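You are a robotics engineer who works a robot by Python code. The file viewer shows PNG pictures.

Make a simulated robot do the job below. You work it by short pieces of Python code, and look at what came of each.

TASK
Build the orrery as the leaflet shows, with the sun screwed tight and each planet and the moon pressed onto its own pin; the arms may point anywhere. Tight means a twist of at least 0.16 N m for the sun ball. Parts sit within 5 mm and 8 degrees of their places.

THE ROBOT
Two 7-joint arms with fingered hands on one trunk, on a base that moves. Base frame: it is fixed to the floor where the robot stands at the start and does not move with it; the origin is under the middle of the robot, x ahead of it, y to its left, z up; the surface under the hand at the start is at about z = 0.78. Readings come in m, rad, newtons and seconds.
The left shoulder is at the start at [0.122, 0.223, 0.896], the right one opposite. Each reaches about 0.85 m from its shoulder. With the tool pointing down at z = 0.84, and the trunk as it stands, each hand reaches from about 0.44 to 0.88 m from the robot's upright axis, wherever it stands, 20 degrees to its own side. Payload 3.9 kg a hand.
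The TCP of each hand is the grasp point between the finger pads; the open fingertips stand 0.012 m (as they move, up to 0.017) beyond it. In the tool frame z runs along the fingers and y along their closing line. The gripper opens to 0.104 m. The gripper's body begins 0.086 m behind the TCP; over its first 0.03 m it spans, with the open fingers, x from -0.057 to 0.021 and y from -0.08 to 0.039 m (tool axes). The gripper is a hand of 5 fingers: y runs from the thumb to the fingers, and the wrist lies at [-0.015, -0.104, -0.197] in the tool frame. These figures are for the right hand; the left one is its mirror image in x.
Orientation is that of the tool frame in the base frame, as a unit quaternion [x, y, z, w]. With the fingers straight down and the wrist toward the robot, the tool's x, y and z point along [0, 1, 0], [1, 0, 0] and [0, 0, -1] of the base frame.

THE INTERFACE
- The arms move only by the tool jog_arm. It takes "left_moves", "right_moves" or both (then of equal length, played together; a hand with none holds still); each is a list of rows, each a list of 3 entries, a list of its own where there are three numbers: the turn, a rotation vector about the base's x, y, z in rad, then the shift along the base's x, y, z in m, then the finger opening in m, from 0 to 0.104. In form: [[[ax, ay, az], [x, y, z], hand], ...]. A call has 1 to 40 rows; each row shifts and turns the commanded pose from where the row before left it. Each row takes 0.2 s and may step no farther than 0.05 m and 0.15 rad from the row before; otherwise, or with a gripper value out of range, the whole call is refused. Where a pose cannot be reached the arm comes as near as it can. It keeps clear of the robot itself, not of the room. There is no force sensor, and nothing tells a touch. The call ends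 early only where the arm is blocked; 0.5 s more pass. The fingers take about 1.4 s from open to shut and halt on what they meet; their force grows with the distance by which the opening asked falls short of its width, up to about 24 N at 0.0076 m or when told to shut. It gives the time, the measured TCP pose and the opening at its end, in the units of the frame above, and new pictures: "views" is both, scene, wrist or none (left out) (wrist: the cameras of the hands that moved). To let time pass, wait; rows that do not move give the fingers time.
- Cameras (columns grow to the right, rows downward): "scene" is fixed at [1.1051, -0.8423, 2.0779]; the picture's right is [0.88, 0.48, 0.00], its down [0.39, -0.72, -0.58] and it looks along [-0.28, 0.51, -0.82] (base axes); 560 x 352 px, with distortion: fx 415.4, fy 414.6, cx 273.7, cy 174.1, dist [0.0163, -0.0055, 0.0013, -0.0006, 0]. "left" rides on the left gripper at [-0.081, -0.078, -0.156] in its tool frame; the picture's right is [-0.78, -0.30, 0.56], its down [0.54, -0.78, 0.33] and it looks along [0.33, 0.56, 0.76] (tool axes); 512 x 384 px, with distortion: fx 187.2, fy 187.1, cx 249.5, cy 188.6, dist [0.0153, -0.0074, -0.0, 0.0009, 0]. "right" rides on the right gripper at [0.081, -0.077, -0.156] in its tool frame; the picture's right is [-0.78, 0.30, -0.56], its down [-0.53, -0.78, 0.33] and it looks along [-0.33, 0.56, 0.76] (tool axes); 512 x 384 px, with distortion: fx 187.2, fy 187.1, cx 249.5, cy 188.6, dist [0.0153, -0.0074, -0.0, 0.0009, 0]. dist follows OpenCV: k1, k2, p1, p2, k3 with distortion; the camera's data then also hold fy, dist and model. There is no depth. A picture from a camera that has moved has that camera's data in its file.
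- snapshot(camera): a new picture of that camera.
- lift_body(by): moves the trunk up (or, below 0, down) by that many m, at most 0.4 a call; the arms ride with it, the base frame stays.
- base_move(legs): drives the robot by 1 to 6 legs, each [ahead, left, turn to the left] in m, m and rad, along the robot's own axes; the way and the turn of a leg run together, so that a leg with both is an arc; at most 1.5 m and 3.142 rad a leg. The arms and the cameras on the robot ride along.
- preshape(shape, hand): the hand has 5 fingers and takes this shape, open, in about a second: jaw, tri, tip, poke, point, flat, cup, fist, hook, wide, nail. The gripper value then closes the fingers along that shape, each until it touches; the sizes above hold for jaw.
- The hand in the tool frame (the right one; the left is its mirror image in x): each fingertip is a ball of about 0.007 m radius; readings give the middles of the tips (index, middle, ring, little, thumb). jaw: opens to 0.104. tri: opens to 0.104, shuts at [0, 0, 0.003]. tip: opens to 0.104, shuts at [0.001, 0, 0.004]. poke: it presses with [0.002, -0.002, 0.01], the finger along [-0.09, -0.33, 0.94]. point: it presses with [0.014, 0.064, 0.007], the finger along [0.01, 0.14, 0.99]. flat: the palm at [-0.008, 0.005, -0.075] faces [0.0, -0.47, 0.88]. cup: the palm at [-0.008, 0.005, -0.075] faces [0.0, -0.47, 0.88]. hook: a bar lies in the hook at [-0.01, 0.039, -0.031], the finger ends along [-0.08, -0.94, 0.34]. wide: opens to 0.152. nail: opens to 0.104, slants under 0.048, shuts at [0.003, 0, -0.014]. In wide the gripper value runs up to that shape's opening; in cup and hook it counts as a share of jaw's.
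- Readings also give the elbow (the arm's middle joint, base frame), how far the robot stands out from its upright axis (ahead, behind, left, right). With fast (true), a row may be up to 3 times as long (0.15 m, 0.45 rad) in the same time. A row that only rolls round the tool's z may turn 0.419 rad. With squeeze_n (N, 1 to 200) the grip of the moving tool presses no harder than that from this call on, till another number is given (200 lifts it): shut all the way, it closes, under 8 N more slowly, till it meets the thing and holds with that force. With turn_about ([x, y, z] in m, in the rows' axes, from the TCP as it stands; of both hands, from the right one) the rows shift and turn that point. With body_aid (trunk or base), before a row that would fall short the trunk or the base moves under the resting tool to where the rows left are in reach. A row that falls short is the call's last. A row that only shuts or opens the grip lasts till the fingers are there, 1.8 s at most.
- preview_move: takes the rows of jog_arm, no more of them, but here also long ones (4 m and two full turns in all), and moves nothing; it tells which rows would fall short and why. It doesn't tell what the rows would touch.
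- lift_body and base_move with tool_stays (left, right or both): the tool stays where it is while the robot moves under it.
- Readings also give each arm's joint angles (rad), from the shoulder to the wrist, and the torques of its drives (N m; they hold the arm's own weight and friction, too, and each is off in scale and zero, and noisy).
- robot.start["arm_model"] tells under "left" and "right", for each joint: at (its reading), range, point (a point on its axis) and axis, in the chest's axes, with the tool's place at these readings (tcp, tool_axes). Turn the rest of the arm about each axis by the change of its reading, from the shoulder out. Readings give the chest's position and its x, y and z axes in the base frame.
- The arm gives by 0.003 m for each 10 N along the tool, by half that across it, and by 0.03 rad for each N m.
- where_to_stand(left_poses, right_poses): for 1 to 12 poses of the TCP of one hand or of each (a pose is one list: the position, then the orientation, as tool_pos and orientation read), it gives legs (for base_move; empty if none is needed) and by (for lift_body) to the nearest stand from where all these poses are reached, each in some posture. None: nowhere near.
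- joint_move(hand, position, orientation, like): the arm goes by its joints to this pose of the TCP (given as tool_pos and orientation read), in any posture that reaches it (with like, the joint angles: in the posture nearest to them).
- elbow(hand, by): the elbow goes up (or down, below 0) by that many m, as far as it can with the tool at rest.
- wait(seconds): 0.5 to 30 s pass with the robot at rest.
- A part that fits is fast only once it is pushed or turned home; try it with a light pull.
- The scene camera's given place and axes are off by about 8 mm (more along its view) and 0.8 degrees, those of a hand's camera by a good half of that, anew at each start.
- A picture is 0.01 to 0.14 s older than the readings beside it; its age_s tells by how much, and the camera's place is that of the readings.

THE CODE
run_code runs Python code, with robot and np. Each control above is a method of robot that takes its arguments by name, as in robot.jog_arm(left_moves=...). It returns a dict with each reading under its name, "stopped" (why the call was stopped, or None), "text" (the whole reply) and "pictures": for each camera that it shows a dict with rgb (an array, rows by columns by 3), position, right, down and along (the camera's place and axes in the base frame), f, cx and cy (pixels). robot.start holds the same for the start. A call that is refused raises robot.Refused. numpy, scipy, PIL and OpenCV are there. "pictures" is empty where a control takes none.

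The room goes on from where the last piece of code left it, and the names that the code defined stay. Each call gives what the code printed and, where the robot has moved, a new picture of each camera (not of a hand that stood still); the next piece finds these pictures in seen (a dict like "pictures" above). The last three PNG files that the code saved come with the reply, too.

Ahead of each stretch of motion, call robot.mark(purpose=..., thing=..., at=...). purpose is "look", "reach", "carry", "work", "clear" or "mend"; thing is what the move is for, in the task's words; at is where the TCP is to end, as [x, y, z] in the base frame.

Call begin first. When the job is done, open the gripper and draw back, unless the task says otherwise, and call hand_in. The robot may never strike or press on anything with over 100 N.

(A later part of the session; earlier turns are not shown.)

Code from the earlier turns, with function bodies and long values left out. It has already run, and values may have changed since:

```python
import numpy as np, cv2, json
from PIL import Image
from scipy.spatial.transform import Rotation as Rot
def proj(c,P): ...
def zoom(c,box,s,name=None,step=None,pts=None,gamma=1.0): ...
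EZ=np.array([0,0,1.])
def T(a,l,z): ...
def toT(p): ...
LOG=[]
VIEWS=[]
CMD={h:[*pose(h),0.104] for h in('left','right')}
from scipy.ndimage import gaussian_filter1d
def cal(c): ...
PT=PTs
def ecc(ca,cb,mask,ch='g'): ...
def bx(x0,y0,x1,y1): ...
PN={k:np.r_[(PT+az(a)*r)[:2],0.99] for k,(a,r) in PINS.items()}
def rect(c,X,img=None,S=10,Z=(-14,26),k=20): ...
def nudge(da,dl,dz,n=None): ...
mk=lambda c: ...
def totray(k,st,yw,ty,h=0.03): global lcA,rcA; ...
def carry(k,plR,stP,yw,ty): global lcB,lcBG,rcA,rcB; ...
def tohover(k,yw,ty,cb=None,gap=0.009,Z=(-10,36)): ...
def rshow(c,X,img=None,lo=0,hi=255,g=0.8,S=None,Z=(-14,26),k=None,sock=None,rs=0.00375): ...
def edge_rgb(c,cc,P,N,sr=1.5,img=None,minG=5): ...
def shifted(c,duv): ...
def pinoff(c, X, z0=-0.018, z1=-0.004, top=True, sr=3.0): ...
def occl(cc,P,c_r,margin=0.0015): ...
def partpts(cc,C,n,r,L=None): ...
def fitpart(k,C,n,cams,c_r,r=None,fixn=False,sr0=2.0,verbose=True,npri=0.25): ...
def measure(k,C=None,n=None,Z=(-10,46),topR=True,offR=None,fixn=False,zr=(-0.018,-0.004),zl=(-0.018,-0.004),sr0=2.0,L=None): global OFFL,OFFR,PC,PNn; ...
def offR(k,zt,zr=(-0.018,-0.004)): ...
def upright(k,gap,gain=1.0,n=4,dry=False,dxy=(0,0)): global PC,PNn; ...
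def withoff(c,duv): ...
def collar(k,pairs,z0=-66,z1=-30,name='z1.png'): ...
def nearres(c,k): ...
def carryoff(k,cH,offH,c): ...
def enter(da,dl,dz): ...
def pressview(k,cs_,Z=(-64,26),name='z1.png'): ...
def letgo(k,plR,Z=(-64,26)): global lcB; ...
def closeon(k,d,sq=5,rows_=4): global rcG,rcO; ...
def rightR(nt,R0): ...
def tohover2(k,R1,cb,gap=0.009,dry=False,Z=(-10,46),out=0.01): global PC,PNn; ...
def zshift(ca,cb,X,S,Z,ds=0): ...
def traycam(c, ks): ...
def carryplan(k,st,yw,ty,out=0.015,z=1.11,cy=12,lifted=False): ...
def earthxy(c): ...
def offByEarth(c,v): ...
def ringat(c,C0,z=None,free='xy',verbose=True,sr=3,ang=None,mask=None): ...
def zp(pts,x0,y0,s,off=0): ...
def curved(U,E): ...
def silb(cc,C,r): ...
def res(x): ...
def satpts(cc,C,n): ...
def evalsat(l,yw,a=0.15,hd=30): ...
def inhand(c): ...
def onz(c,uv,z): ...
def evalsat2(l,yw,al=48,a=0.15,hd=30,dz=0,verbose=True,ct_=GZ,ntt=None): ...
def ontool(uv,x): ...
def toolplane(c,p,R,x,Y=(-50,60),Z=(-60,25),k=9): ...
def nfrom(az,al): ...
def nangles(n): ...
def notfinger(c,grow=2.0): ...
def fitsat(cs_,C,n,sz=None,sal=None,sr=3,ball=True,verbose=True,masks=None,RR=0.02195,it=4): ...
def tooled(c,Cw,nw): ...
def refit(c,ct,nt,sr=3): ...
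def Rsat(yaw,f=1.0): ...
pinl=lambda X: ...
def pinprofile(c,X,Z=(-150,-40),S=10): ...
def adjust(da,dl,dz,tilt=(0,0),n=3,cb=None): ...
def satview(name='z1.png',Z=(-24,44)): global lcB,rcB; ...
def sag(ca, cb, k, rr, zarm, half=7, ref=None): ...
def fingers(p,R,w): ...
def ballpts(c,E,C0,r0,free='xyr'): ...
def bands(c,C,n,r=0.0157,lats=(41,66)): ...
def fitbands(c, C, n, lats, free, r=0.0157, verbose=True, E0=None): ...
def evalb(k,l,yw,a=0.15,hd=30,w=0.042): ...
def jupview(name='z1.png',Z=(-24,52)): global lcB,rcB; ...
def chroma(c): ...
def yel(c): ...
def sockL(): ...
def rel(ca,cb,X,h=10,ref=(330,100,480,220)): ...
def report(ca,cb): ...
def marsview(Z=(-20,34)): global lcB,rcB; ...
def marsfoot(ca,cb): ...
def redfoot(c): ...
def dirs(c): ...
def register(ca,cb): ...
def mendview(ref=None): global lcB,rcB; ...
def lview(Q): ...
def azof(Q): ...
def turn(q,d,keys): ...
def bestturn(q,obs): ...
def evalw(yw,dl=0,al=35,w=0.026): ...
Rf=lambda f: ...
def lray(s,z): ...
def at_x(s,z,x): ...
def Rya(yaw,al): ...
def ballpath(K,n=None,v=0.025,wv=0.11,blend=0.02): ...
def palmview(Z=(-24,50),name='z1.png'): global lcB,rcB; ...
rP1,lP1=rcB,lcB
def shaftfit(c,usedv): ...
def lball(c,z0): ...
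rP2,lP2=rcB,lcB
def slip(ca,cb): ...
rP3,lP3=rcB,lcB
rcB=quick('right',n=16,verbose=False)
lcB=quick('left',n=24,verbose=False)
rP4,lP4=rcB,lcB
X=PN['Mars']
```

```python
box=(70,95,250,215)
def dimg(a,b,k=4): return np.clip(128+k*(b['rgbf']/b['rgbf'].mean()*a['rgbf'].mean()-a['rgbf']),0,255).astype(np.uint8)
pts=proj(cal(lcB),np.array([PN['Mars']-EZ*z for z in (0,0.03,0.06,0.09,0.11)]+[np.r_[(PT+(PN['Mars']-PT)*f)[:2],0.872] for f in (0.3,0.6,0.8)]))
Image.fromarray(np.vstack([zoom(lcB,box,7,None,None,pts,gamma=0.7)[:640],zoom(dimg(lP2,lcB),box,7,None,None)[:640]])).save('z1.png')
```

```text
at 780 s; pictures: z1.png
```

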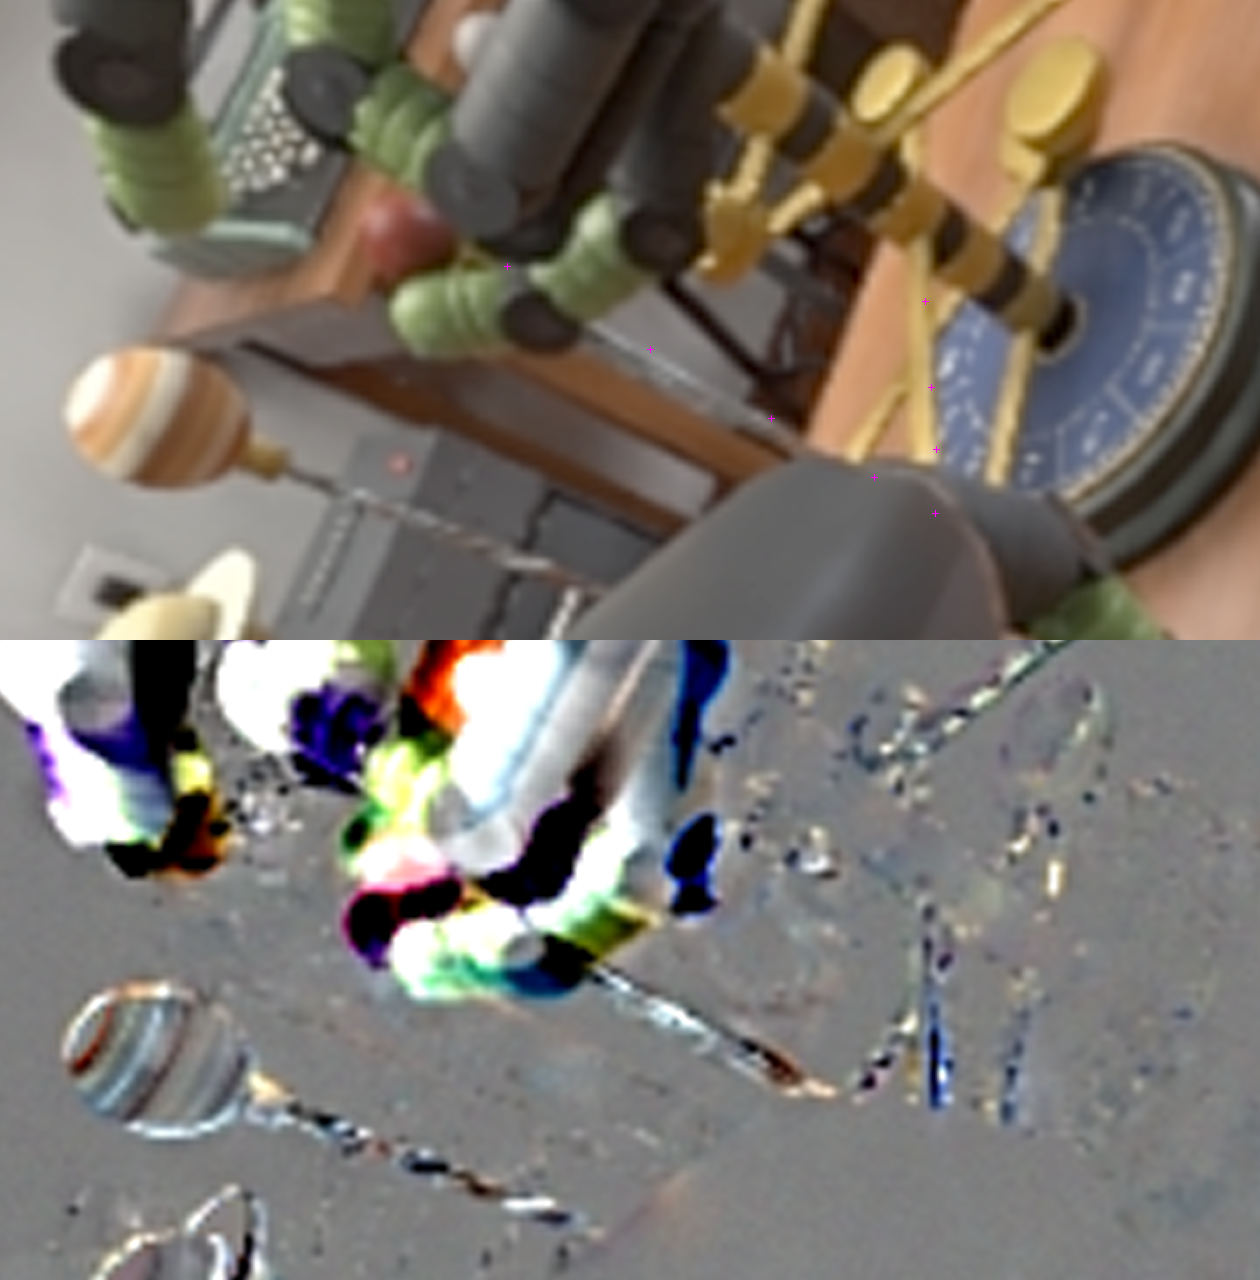

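```python
for c in VIEWS[-62:]:
    if 'tp' in c: print(c['id'],c['cam'],np.round(toT(c['tp']),4),c['w'])
```

```text
442 right [0.7208 0.7345 1.0069] 0.0187
443 left [0.4659 0.8254 0.9099] 0.03
444 left [0.4684 0.8244 0.9115] 0.03
445 right [0.6814 0.3897 1.1108] 0.0263
446 right [ 0.6808 -0.3081  1.1107] 0.0263
447 right [ 0.6511 -0.3035  0.8406] 0.0263
448 left [0.4602 0.1263 0.9117] 0.03
449 right [ 0.6522 -0.3049  0.8092] 0.0263
450 left [0.4602 0.1263 0.9115] 0.03
451 right [ 0.651  -0.3042  0.809 ] 0.0053
452 left [0.4602 0.1264 0.9115] 0.03
453 right [ 0.6512 -0.3044  0.8277] 0.0049
454 left [0.4602 0.1263 0.9115] 0.03
455 right [0.5895 0.0383 1.1118] 0.0046
456 right [0.5774 0.6946 1.1116] 0.0043
457 left [0.4487 0.7826 0.9116] 0.03
458 right [0.5907 0.6882 1.0123] 0.0039
459 left [0.4485 0.7854 0.911 ] 0.03
460 right [0.5906 0.6872 1.0067] 0.0039
461 left [0.4486 0.7855 0.9109] 0.03
462 right [0.5917 0.6859 1.0007] 0.0039
463 left [0.4485 0.7855 0.911 ] 0.03
464 right [0.5894 0.687  0.9939] 0.0036
465 left [0.4484 0.7858 0.911 ] 0.03
466 right [0.5894 0.6858 0.9891] 0.0055
467 left [0.4489 0.7852 0.911 ] 0.03
468 right [0.5911 0.6845 0.9931] 0.0024
469 left [0.449  0.7851 0.911 ] 0.03
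470 right [0.5917 0.685  0.9983] 0.002
471 left [0.4486 0.7854 0.911 ] 0.03
472 right [0.5917 0.685  0.9983] 0.002
473 left [0.4486 0.7854 0.911 ] 0.03
474 right [0.5898 0.6852 0.9964] 0.0019
475 left [0.4486 0.7855 0.911 ] 0.03
476 right [0.5886 0.6852 0.9944] 0.0018
477 left [0.4485 0.7855 0.911 ] 0.03
478 right [0.5895 0.6847 0.9912] 0.0018
479 left [0.4486 0.7855 0.911 ] 0.03
480 right [0.5894 0.6869 0.9866] 0.0008
481 left [0.4485 0.7854 0.911 ] 0.03
482 right [0.5894 0.6869 0.9866] 0.0008
483 left [0.4485 0.7854 0.911 ] 0.03
484 right [0.5891 0.6872 0.9864] 0.025
485 left [0.4485 0.7854 0.911 ] 0.03
486 right [0.5891 0.6872 0.9864] 0.025
487 left [0.4485 0.7854 0.911 ] 0.03
489 right [0.5974 0.705  1.0764] 0.0252
490 left [0.4484 0.7858 0.9109] 0.03
491 left [0.4484 0.7858 0.9109] 0.03
492 right [0.6199 0.7068 1.0279] 0.0253
493 left [0.4485 0.7856 0.9109] 0.03
494 right [0.6198 0.7084 1.0199] 0.0253
495 left [0.4485 0.7856 0.911 ] 0.03
496 right [0.6198 0.7071 1.0149] 0.0253
497 left [0.4485 0.7856 0.911 ] 0.03
498 right [0.6206 0.708  1.0111] 0.0271
499 left [0.4486 0.7855 0.9107] 0.03
500 right [0.6206 0.708  1.0111] 0.0271
501 left [0.4486 0.7855 0.9107] 0.03
502 right [0.6206 0.708  1.0111] 0.0271
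503 left [0.4486 0.7855 0.9107] 0.03
at 780 s; pictures: none, as the robot has not moved
```

```python
d=PN['Mars']-PT; a_=np.radians(12); Rz_=Rot.from_rotvec([0,0,a_]).as_matrix(); PN['old']=PT+Rz_@d; print(toT(PN['old']))
ids_=(459,461,463,465,467,469,471,475,477,479,481)
for i in ids_: print(i,np.round(toT(VIEWS[i-1]['tp'])[2],4),sag(VIEWS[459],VIEWS[i],'old',0.075,0.872,half=5)[0],sag(VIEWS[459],VIEWS[i],'old',0.09,0.872,half=4)[0])
Image.fromarray(np.vstack([np.hstack([rshow(VIEWS[i],PN['old'],None,0,200,0.6,S=14,Z=(-20,28),k=9) for i in g_]) for g_ in (ids_[:5],ids_[5:10])])).save('z1.png')
del PN['old']
```

```text
[0.5911 0.6857 0.9838]
459 1.0123 0.0 0.0
461 1.0067 -0.28 -0.43
463 1.0007 -0.07 0.53
465 0.9939 4.55 3.16
467 0.9891 5.18 4.27
469 0.9931 1.88 2.96
471 0.9983 2.63 2.83
475 0.9964 2.69 2.83
477 0.9944 2.56 2.61
479 0.9912 4.17 4.16
481 0.9866 -1.63 -3.19
at 780 s; pictures: z1.png
```

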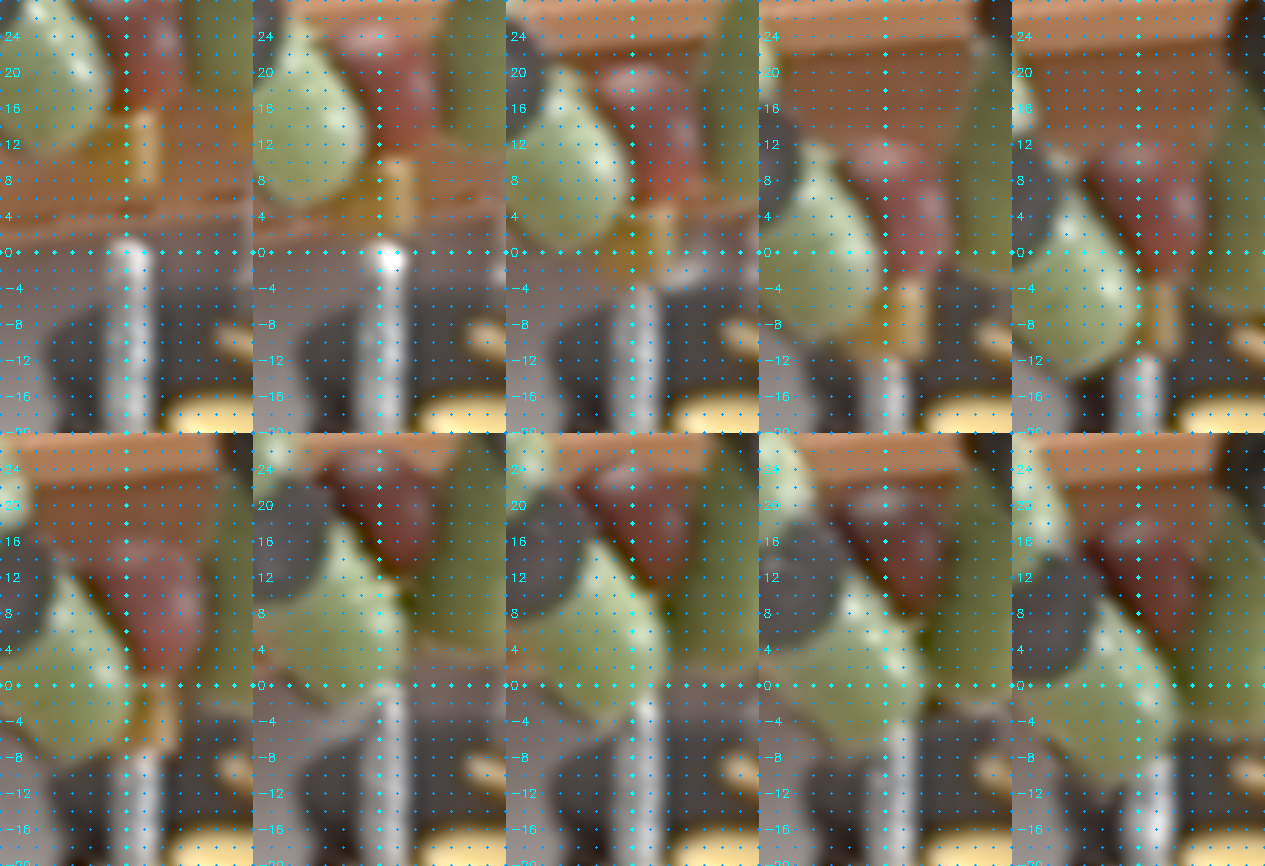

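```python
Xo=PT+Rz_@(PN['Mars']-PT); X=PN['Mars']
Image.fromarray(np.hstack([rshow(VIEWS[459],Xo,None,0,255,0.8,S=10,Z=(-12,34),k=16),rshow(VIEWS[461],Xo,None,0,255,0.8,S=10,Z=(-12,34),k=16),rshow(VIEWS[491],X,None,0,255,0.8,S=10,Z=(-12,34),k=16),rshow(lcB,X,None,0,255,0.8,S=10,Z=(-12,34),k=16)])).save('z1.png')
def peak(c,X,s0,z0,hw=3,chn=2):
    o,s,z,e,d=rect(c,X,None,12,(-12,40),k=10); I=o[...,chn]; m=(np.abs(s-s0)<hw)[None]&(np.abs(z-z0)<hw)[:,None]; v=I[m].max(); w_=np.clip(I-0.75*v,0,None)*m; return np.round([(w_*s[None]).sum()/w_.sum(),(w_*z[:,None]).sum()/w_.sum(),v],2)
print('pin',peak(VIEWS[459],Xo,0.5,0),peak(VIEWS[461],Xo,0.8,0),peak(VIEWS[491],X,-1,0))
print('ball',peak(VIEWS[461],Xo,-1,24,4),peak(VIEWS[463],Xo,-1,19,4),peak(lP2,X,-2,25,4),peak(lP3,X,0,20,4),peak(lcB,X,-4,21,4))
Image.fromarray(np.hstack([zoom(VIEWS[i],(222,190,274,250),10,None,10,gamma=0.7) for i in (458,460)])).save('z2.png')
```

```text
pin [  1.23  -0.92 172.96] [  1.41  -0.82 246.8 ] [ -2.25  -2.33 165.29]
ball [-0.98 23.85 86.01] [-0.26 19.   78.15] [ -1.97  25.12 105.74] [  0.17  20.37 131.7 ] [ -4.06  21.43 101.22]
at 780 s; pictures: z1.png, z2.png
```

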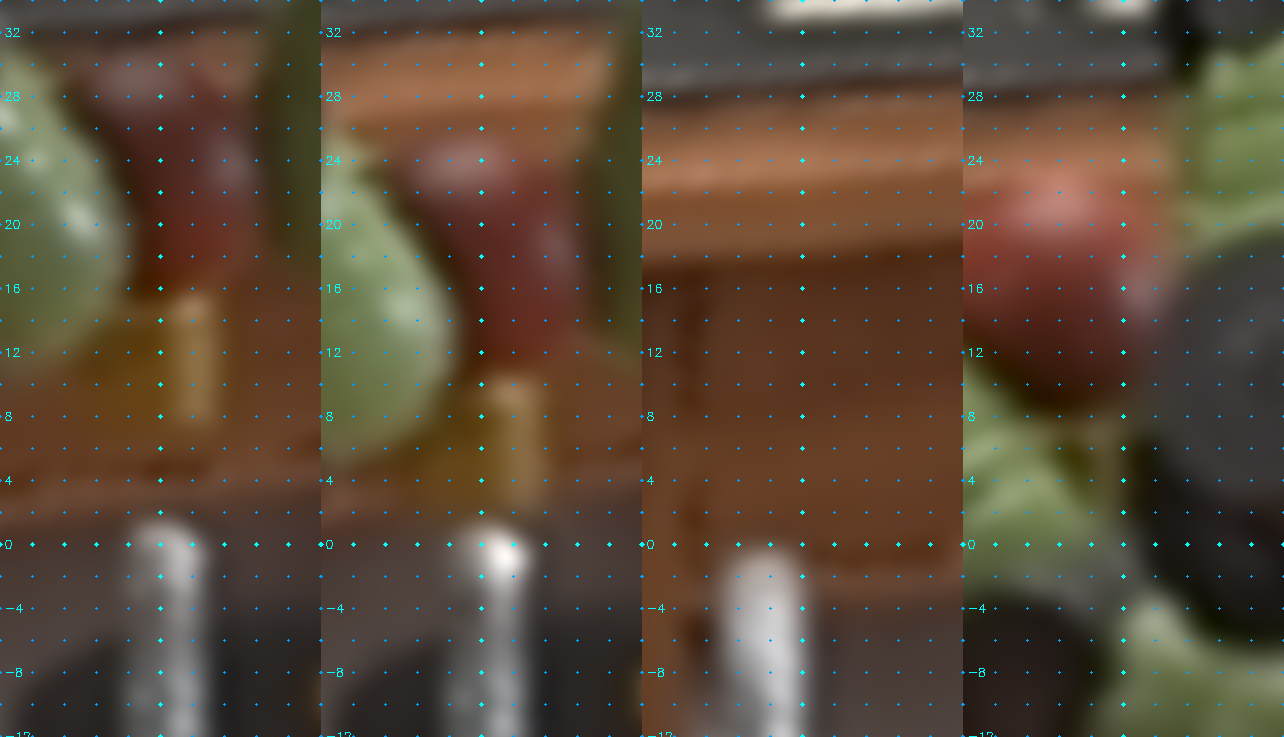

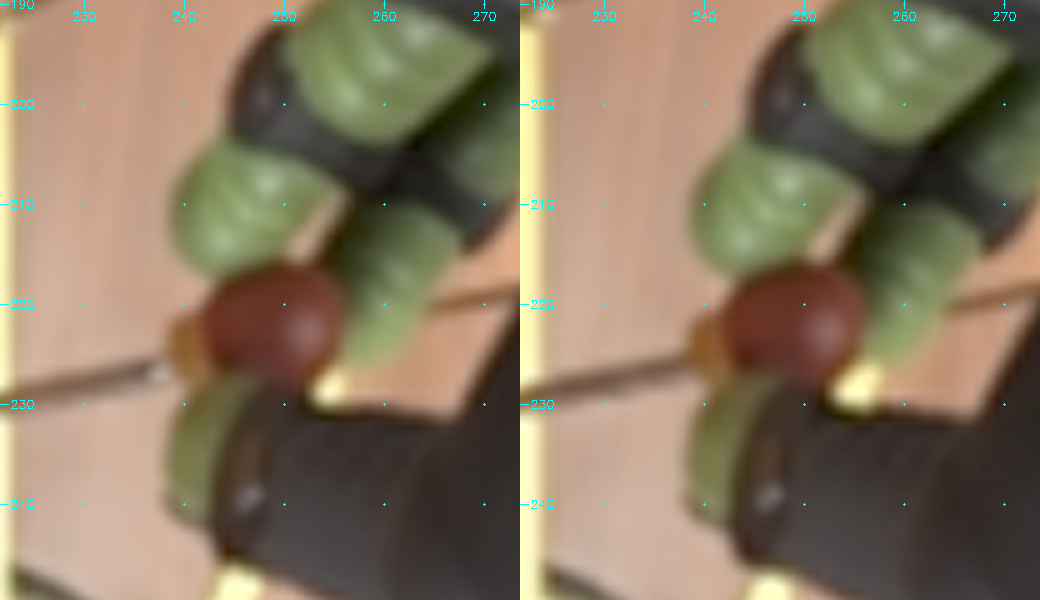

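```python
p,R,w=CMD['right']; robot.mark(purpose='mend',thing='Mars',at=[float(x) for x in p+T(-0.0018,0.0013,0)])
nudge(-1.8,1.3,0,n=3)
palmview(); rP5,lP5=rcB,lcB
X=PN['Mars']
print('ball',peak(lcB,X,-4,20,5),'sag',sag(lP2,lcB,'Mars',0.075,0.872,half=5)[0],sag(lP2,lcB,'Mars',0.09,0.872,half=4)[0])
Image.fromarray(np.vstack([np.hstack([rshow(c,X,None,0,220,0.7,S=14,Z=(-30,28),k=10) for c in (lP4,lcB)]+[rshow(c,X,None,0,230,0.7,S=14,Z=(-24,34),k=10) for c in (rP4,rcB)])])).save('z2.png')
```

```text
right T [0.6188 0.7094 1.0114] err mm [ 1.1  1.6 -0.3] rot [ 0.001 -0.002 -0.004] w 0.0268 J [1.667, 0.421, -1.803, 1.868, 0.894, -1.126, -1.691] elb [0.59  0.315 1.224]
["right joints allow a turn about the tool's z of: [3.142, -2.443]"]
t 780.4 chest [0.2208, 0.394, 1.2071]
tq [19.71, -0.35, 9.28, 0.21, -0.39, 0.06, 0.08]
loc 67 med 0.12 [-1.  -1.7 -0.7 -3.3 -1.5 -4.6]
tips [[8.9, 19.7, 4.7], [-9.3, 19.6, 4.0], [0.5, -21.1, 2.9]] ball-pin [-0.1  2.4 13.8] n [0.3 0.1]
R pin lateral [0.4, 0.4, 6.0] eR [ 0.99 -0.16  0.  ] eL [-0.32 -0.95  0.  ] elR 42
ball [ -4.64  20.62 106.46] sag -1.08 -0.74
at 780 s; pictures: scene, z1.png, z2.png
```

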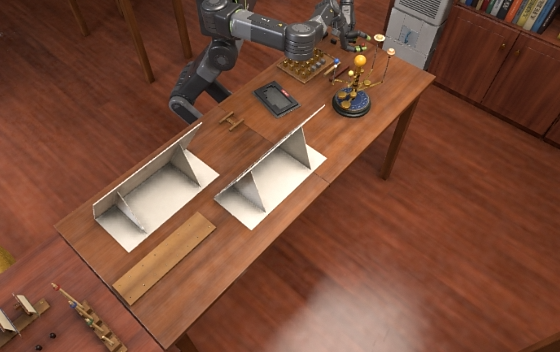

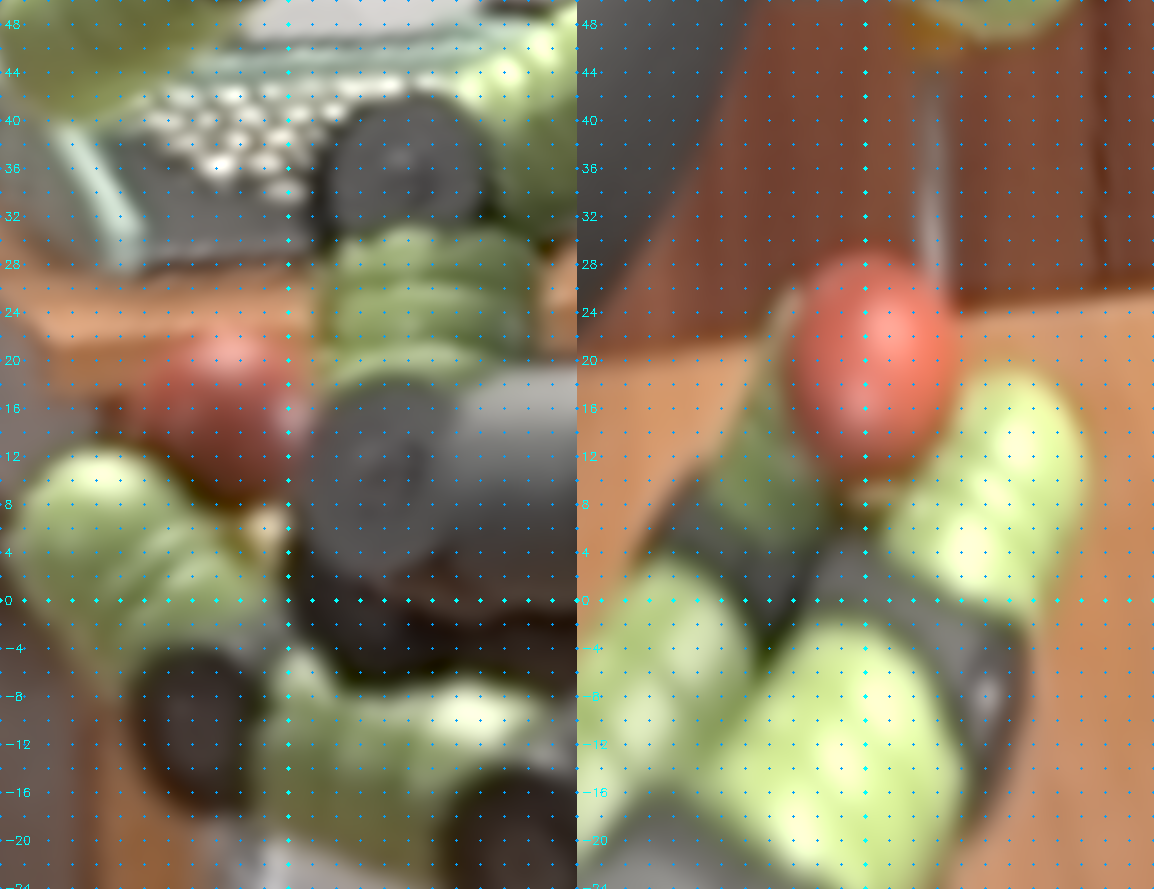

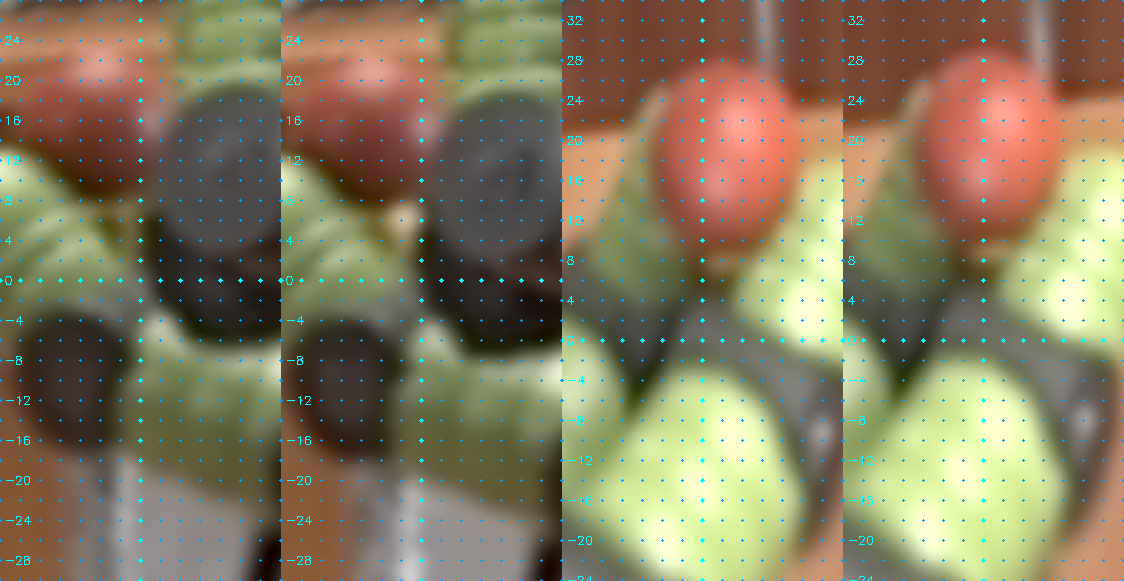

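```python
X=PN['Mars']; cl_=[VIEWS[491],lP1,lP2,lP3,lP4,lP5]
def same(c): 
    c2=dict(lP4); c2['rgbf']=c['rgbf']; return c2
Image.fromarray(np.hstack([rshow(same(c),X,None,0,220,0.7,S=10,Z=(-90,30),k=10) for c in cl_])).save('z1.png')
for c in cl_:
    o,s,z,e,d=rect(same(c),X,None,10,(-90,0),k=10); I=o[...,2]; out=[]
    for z0,z1_ in ((-34,-24),(-48,-36),(-66,-56)):
        pr=I[(z>=z0)&(z<z1_)].mean(0); m=(s>-5)&(s<2); g=np.gradient(gaussian_filter1d(pr,2)); out.append((round(float(s[m][pr[m].argmax()]),1),round(float(s[m][g[m].argmin()]),1)))
    pr=o[...,0][(z>=-82)&(z<-74)].mean(0); g=np.gradient(gaussian_filter1d(pr,2)); out.append(round(float(s[g.argmax()]),1))
    print(c['id'],out,np.round(ecc(lP4,c,bx(200,120,240,170))[0][:2],2))
Image.fromarray(np.vstack([zoom(dimg(lP4,lP5),(70,95,250,215),7)[:640],zoom(dimg(lP2,lP5),(70,95,250,215),7)[:640]])).save('z2.png')
```

```text
491 [(-0.5, 0.5), (-0.3, 0.9), (-0.7, 0.9), 0.5] [ 0.04 -0.12]
493 [(-0.6, 0.3), (-0.2, 0.6), (-0.9, 0.6), 0.2] [ 0.02 -0.07]
495 [(-0.6, 0.2), (-0.2, 0.6), (-0.9, 0.6), 0.3] [ 0.01 -0.01]
497 [(-1.5, -0.5), (-1.3, -0.3), (-1.5, 0.0), -0.2] [ 0.01 -0.02]
501 [(-1.2, -0.3), (-1.3, -0.3), (-1.4, 0.0), -0.1] [0. 0.]
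505 [(-1.0, 0.0), (-0.9, 0.1), (-1.3, 0.3), -0.1] [ 0.01 -0.02]
at 780 s; pictures: z1.png, z2.png
```

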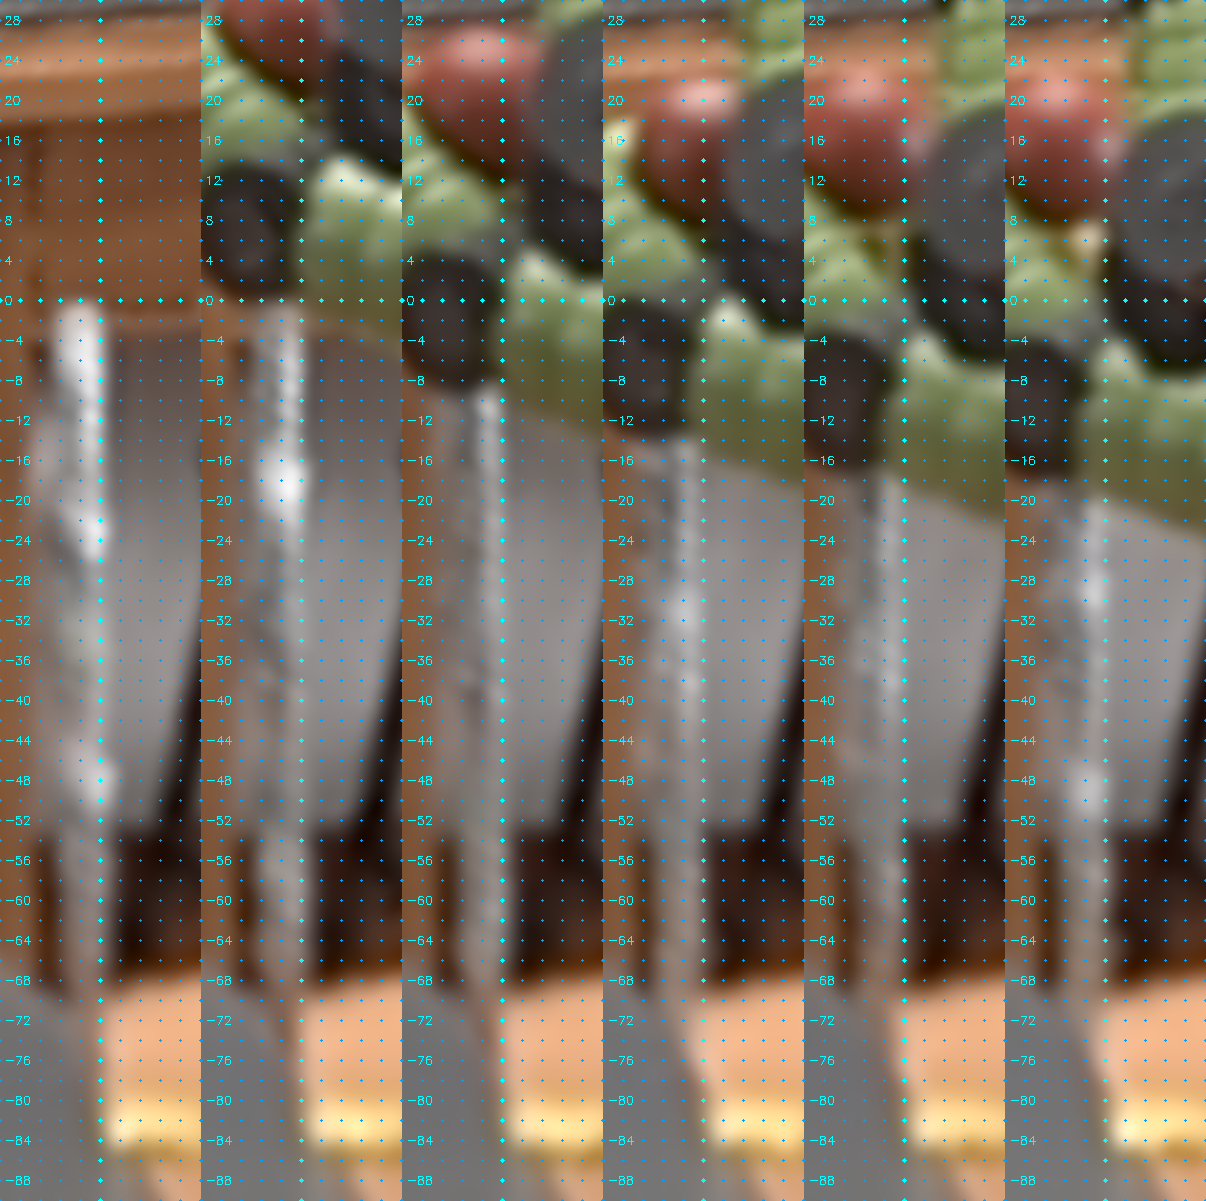

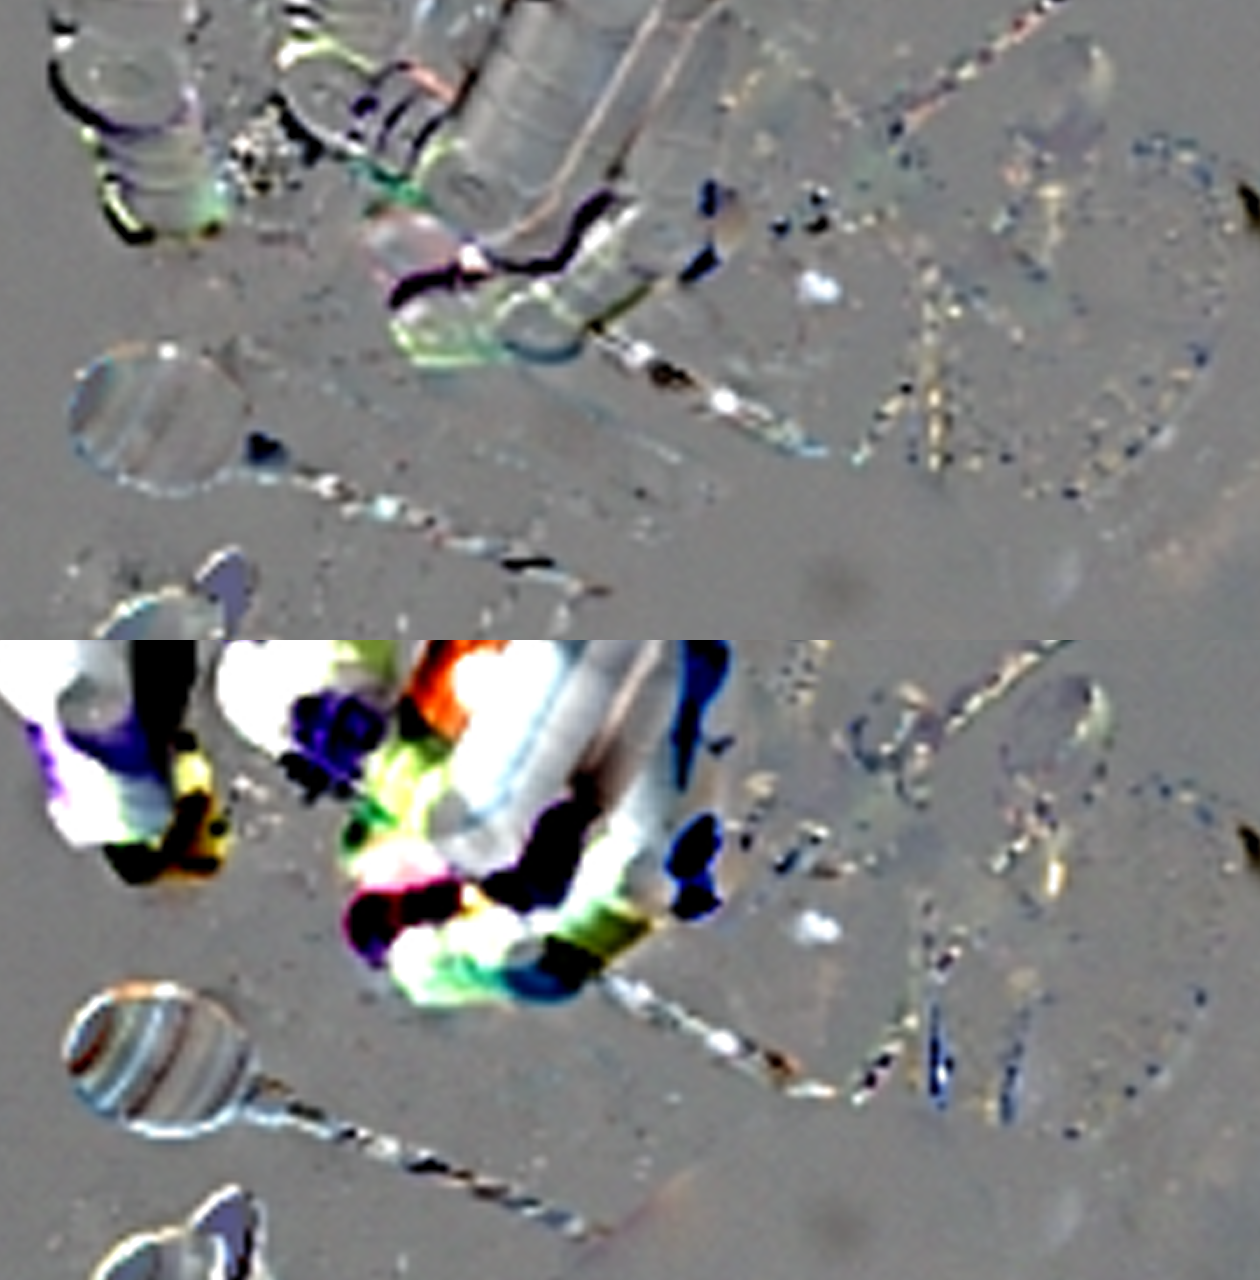

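```python
for c in (rP4,rP5):
    shaftfit(c,False); shaftfit(c,True)
X=PN['Mars']
Image.fromarray(np.hstack([rshow(c,X,None,40,230,0.8,S=14,Z=(-120,34),k=8) for c in (rP2,rP4,rP5)]+[rshow(c,X,c['rgbf'][...,0]-0.35*c['rgbf'][...,2],90,190,1,S=14,Z=(-120,34),k=8) for c in (rP4,rP5)])).save('z1.png')
```

```text
dv False shaft [ 0.5  0.6  0.5  0.5  0.6  1.  -0.8] mean 0.41 ball 0.83 offset 0.43
dv True shaft [ 0.5  0.7  0.5  0.5  0.5  1.2 -0.7] mean 0.47 ball 0.73 offset 0.26
dv False shaft [-2.3 -1.3 -1.3 -1.1 -1.1 -1.   3.8] mean -0.62 ball -0.63 offset -0.02
dv True shaft [-0.6  0.3  0.2  0.4  0.3  0.6 -2. ] mean -0.10 ball -0.29 offset -0.19
at 780 s; pictures: z1.png
```

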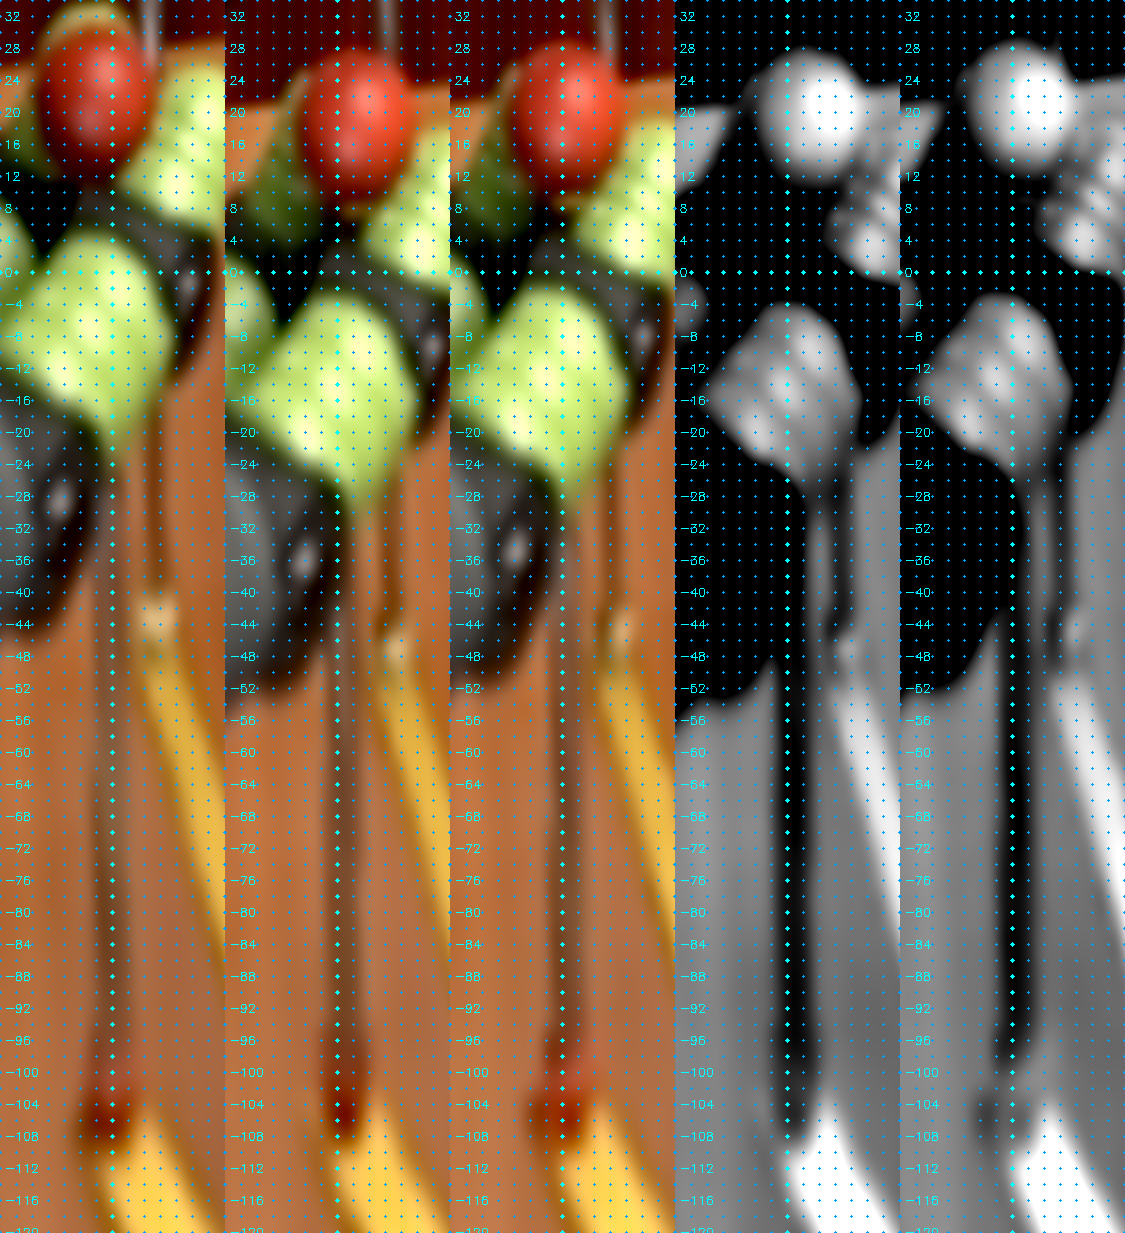

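```python
nudge(-0.15,-1.1,-0.8,n=3)
def stat(prev_l,prev_r):
    X=PN['Mars']; 
    o,s,z,e,d=rect(same(lcB),X,None,10,(-90,0),k=10); I=o[...,2]; out=[]
    for z0,z1_ in ((-38,-28),(-48,-38),(-66,-56)):
        pr=I[(z>=z0)&(z<z1_)].mean(0); m=(s>-6)&(s<3); g=np.gradient(gaussian_filter1d(pr,2)); out.append((round(float(s[m][pr[m].argmax()]),1),round(float(s[m][g[m].argmin()]),1)))
    print('pin',out,'ball',peak(same(lcB),X,-3,18,6),'sag',sag(lP2,lcB,'Mars',0.075,0.872,half=5)[0],sag(lP2,lcB,'Mars',0.09,0.872,half=4)[0],'slip px',slip(prev_r,rcB))
    Image.fromarray(np.vstack([np.hstack([rshow(same(c),X,None,0,220,0.7,S=14,Z=(-30,28),k=12) for c in (prev_l,lcB)]+[rshow(c,X,None,0,230,0.7,S=14,Z=(-24,34),k=12) for c in (prev_r,rcB)])])).save('z2.png')
palmview(); rP6,lP6=rcB,lcB; stat(lP5,rP5)
```

```text
right T [0.6187 0.7088 1.0118] err mm [1.1 2.1 0.9] rot [ 0.001 -0.002 -0.004] w 0.0268 J [1.667, 0.422, -1.803, 1.873, 0.892, -1.127, -1.689] elb [0.592 0.317 1.229]
["right joints allow a turn about the tool's z of: [3.142, -2.443]"]
t 781.1 chest [0.2208, 0.394, 1.2071]
tq [20.34, 0.85, 8.9, 0.34, -0.4, 0.03, 0.1]
loc 66 med 0.11 [ 0.7 -1.  -1.8 -3.2 -0.  -2.8]
tips [[8.9, 19.7, 4.7], [-9.3, 19.6, 4.0], [0.5, -21.1, 2.9]] ball-pin [-0.8  2.2 13.5] n [0.3 0.2]
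R pin lateral [0.4, 0.3, 5.8] eR [ 0.99 -0.16  0.  ] eL [-0.32 -0.95  0.  ] elR 42
pin [(-0.6, 0.2), (-0.8, 0.1), (-1.4, 0.2)] ball [ -4.66  20.56 110.24] sag -0.98 -0.47 slip px [-0.    0.04]
at 781 s; pictures: scene, z1.png, z2.png
```

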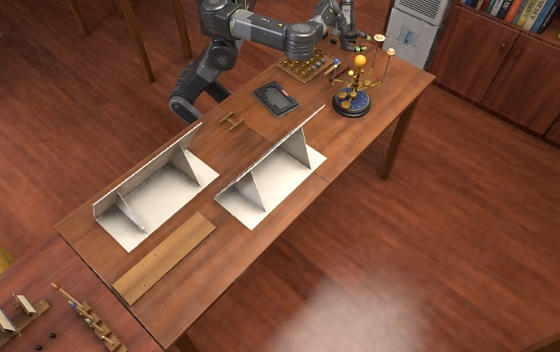

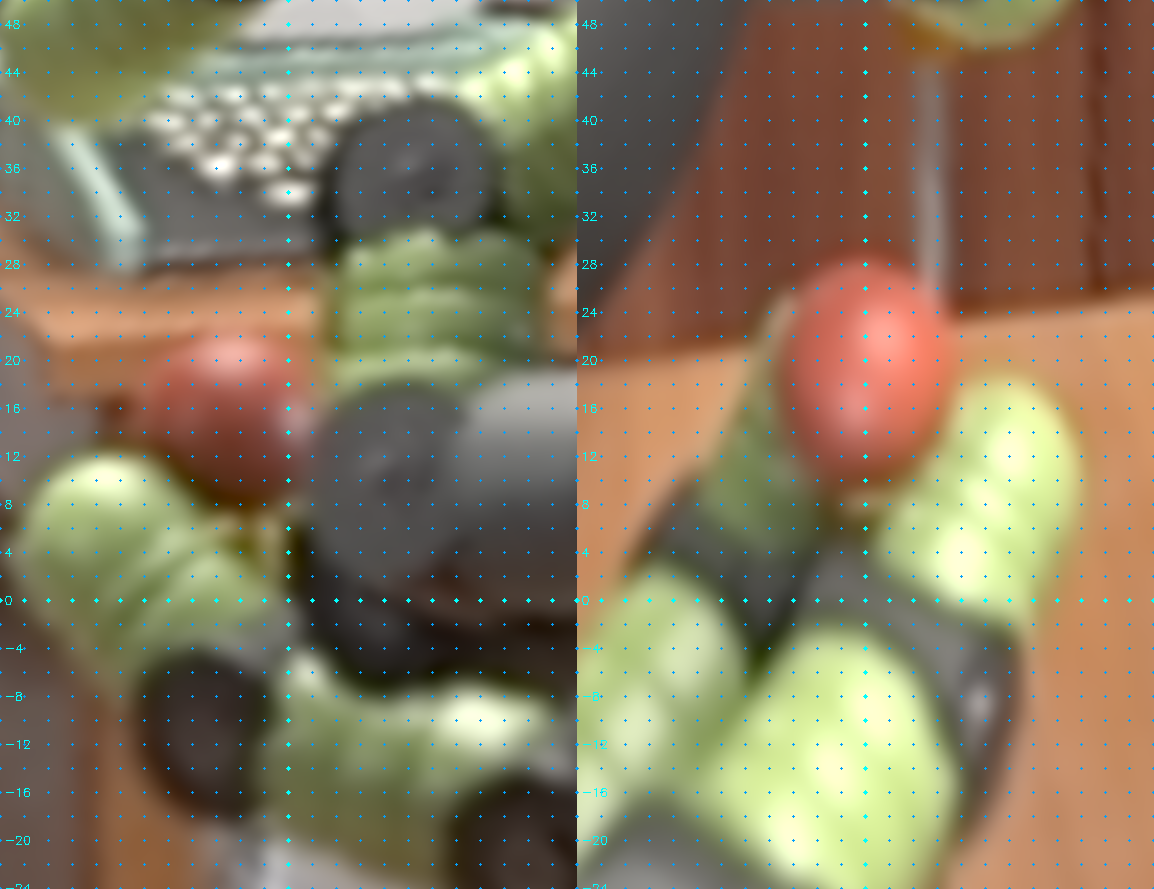

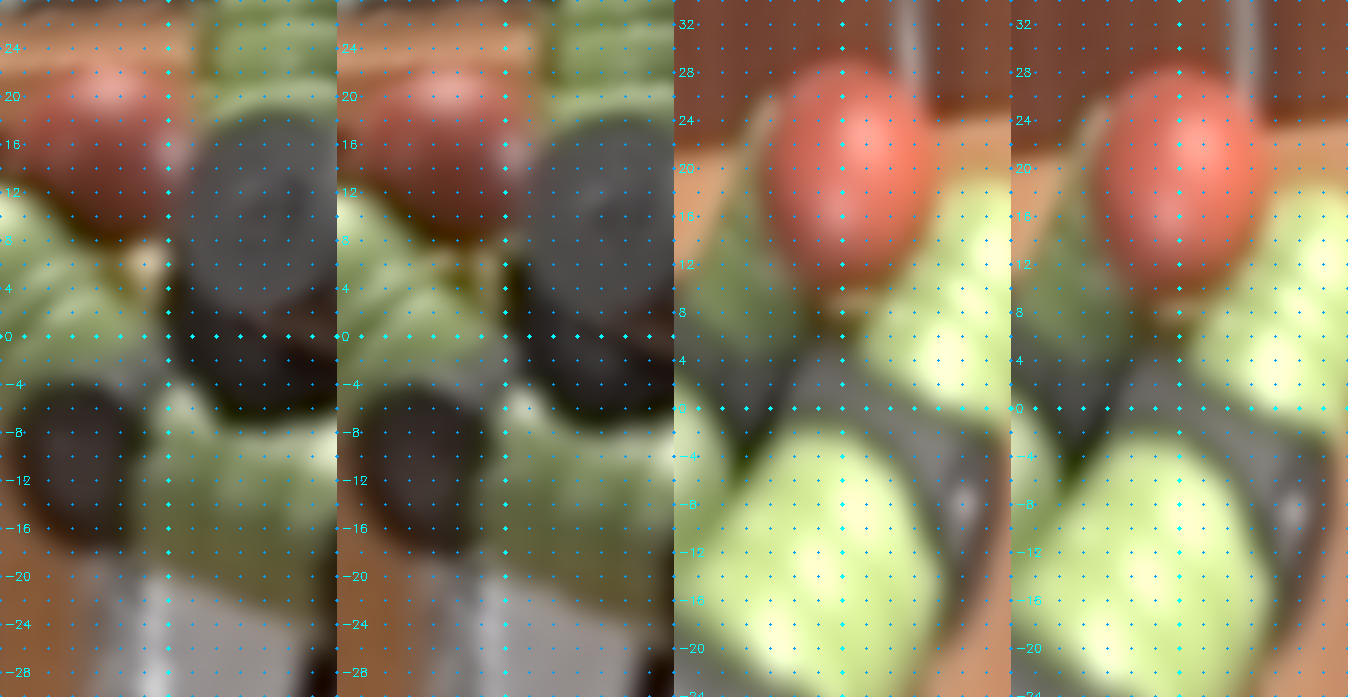

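```python
nudge(0.1,-1.0,-1.0,n=3)
palmview(); rP7,lP7=rcB,lcB; stat(lP6,rP6)
```

```text
right T [0.6193 0.7082 1.0104] err mm [1.6 2.5 0.5] rot [ 0.001 -0.002 -0.004] w 0.0268 J [1.663, 0.424, -1.805, 1.873, 0.888, -1.126, -1.689] elb [0.592 0.314 1.225]
["right joints allow a turn about the tool's z of: [3.142, -2.443]"]
t 782.2 chest [0.2208, 0.3939, 1.2071]
tq [19.7, -0.48, 9.72, -0.58, -0.29, 0.2, 0.02]
loc 69 med 0.14 [-0.  -1.4 -0.9 -1.1 -2.6 -4.8]
tips [[8.9, 19.7, 4.7], [-9.3, 19.6, 4.0], [0.5, -21.1, 2.9]] ball-pin [-0.4  1.3 11.8] n [0.3 0. ]
R pin lateral [1.2, 1.7, 2.1] eR [ 0.99 -0.16  0.  ] eL [-0.32 -0.95  0.  ] elR 41
pin [(-1.2, -0.4), (-1.3, -0.4), (-2.2, -0.5)] ball [ -2.88  18.97 106.35] sag -2.07 -2.04 slip px [ 0.   -0.01]
at 782 s; pictures: scene, z1.png, z2.png
```

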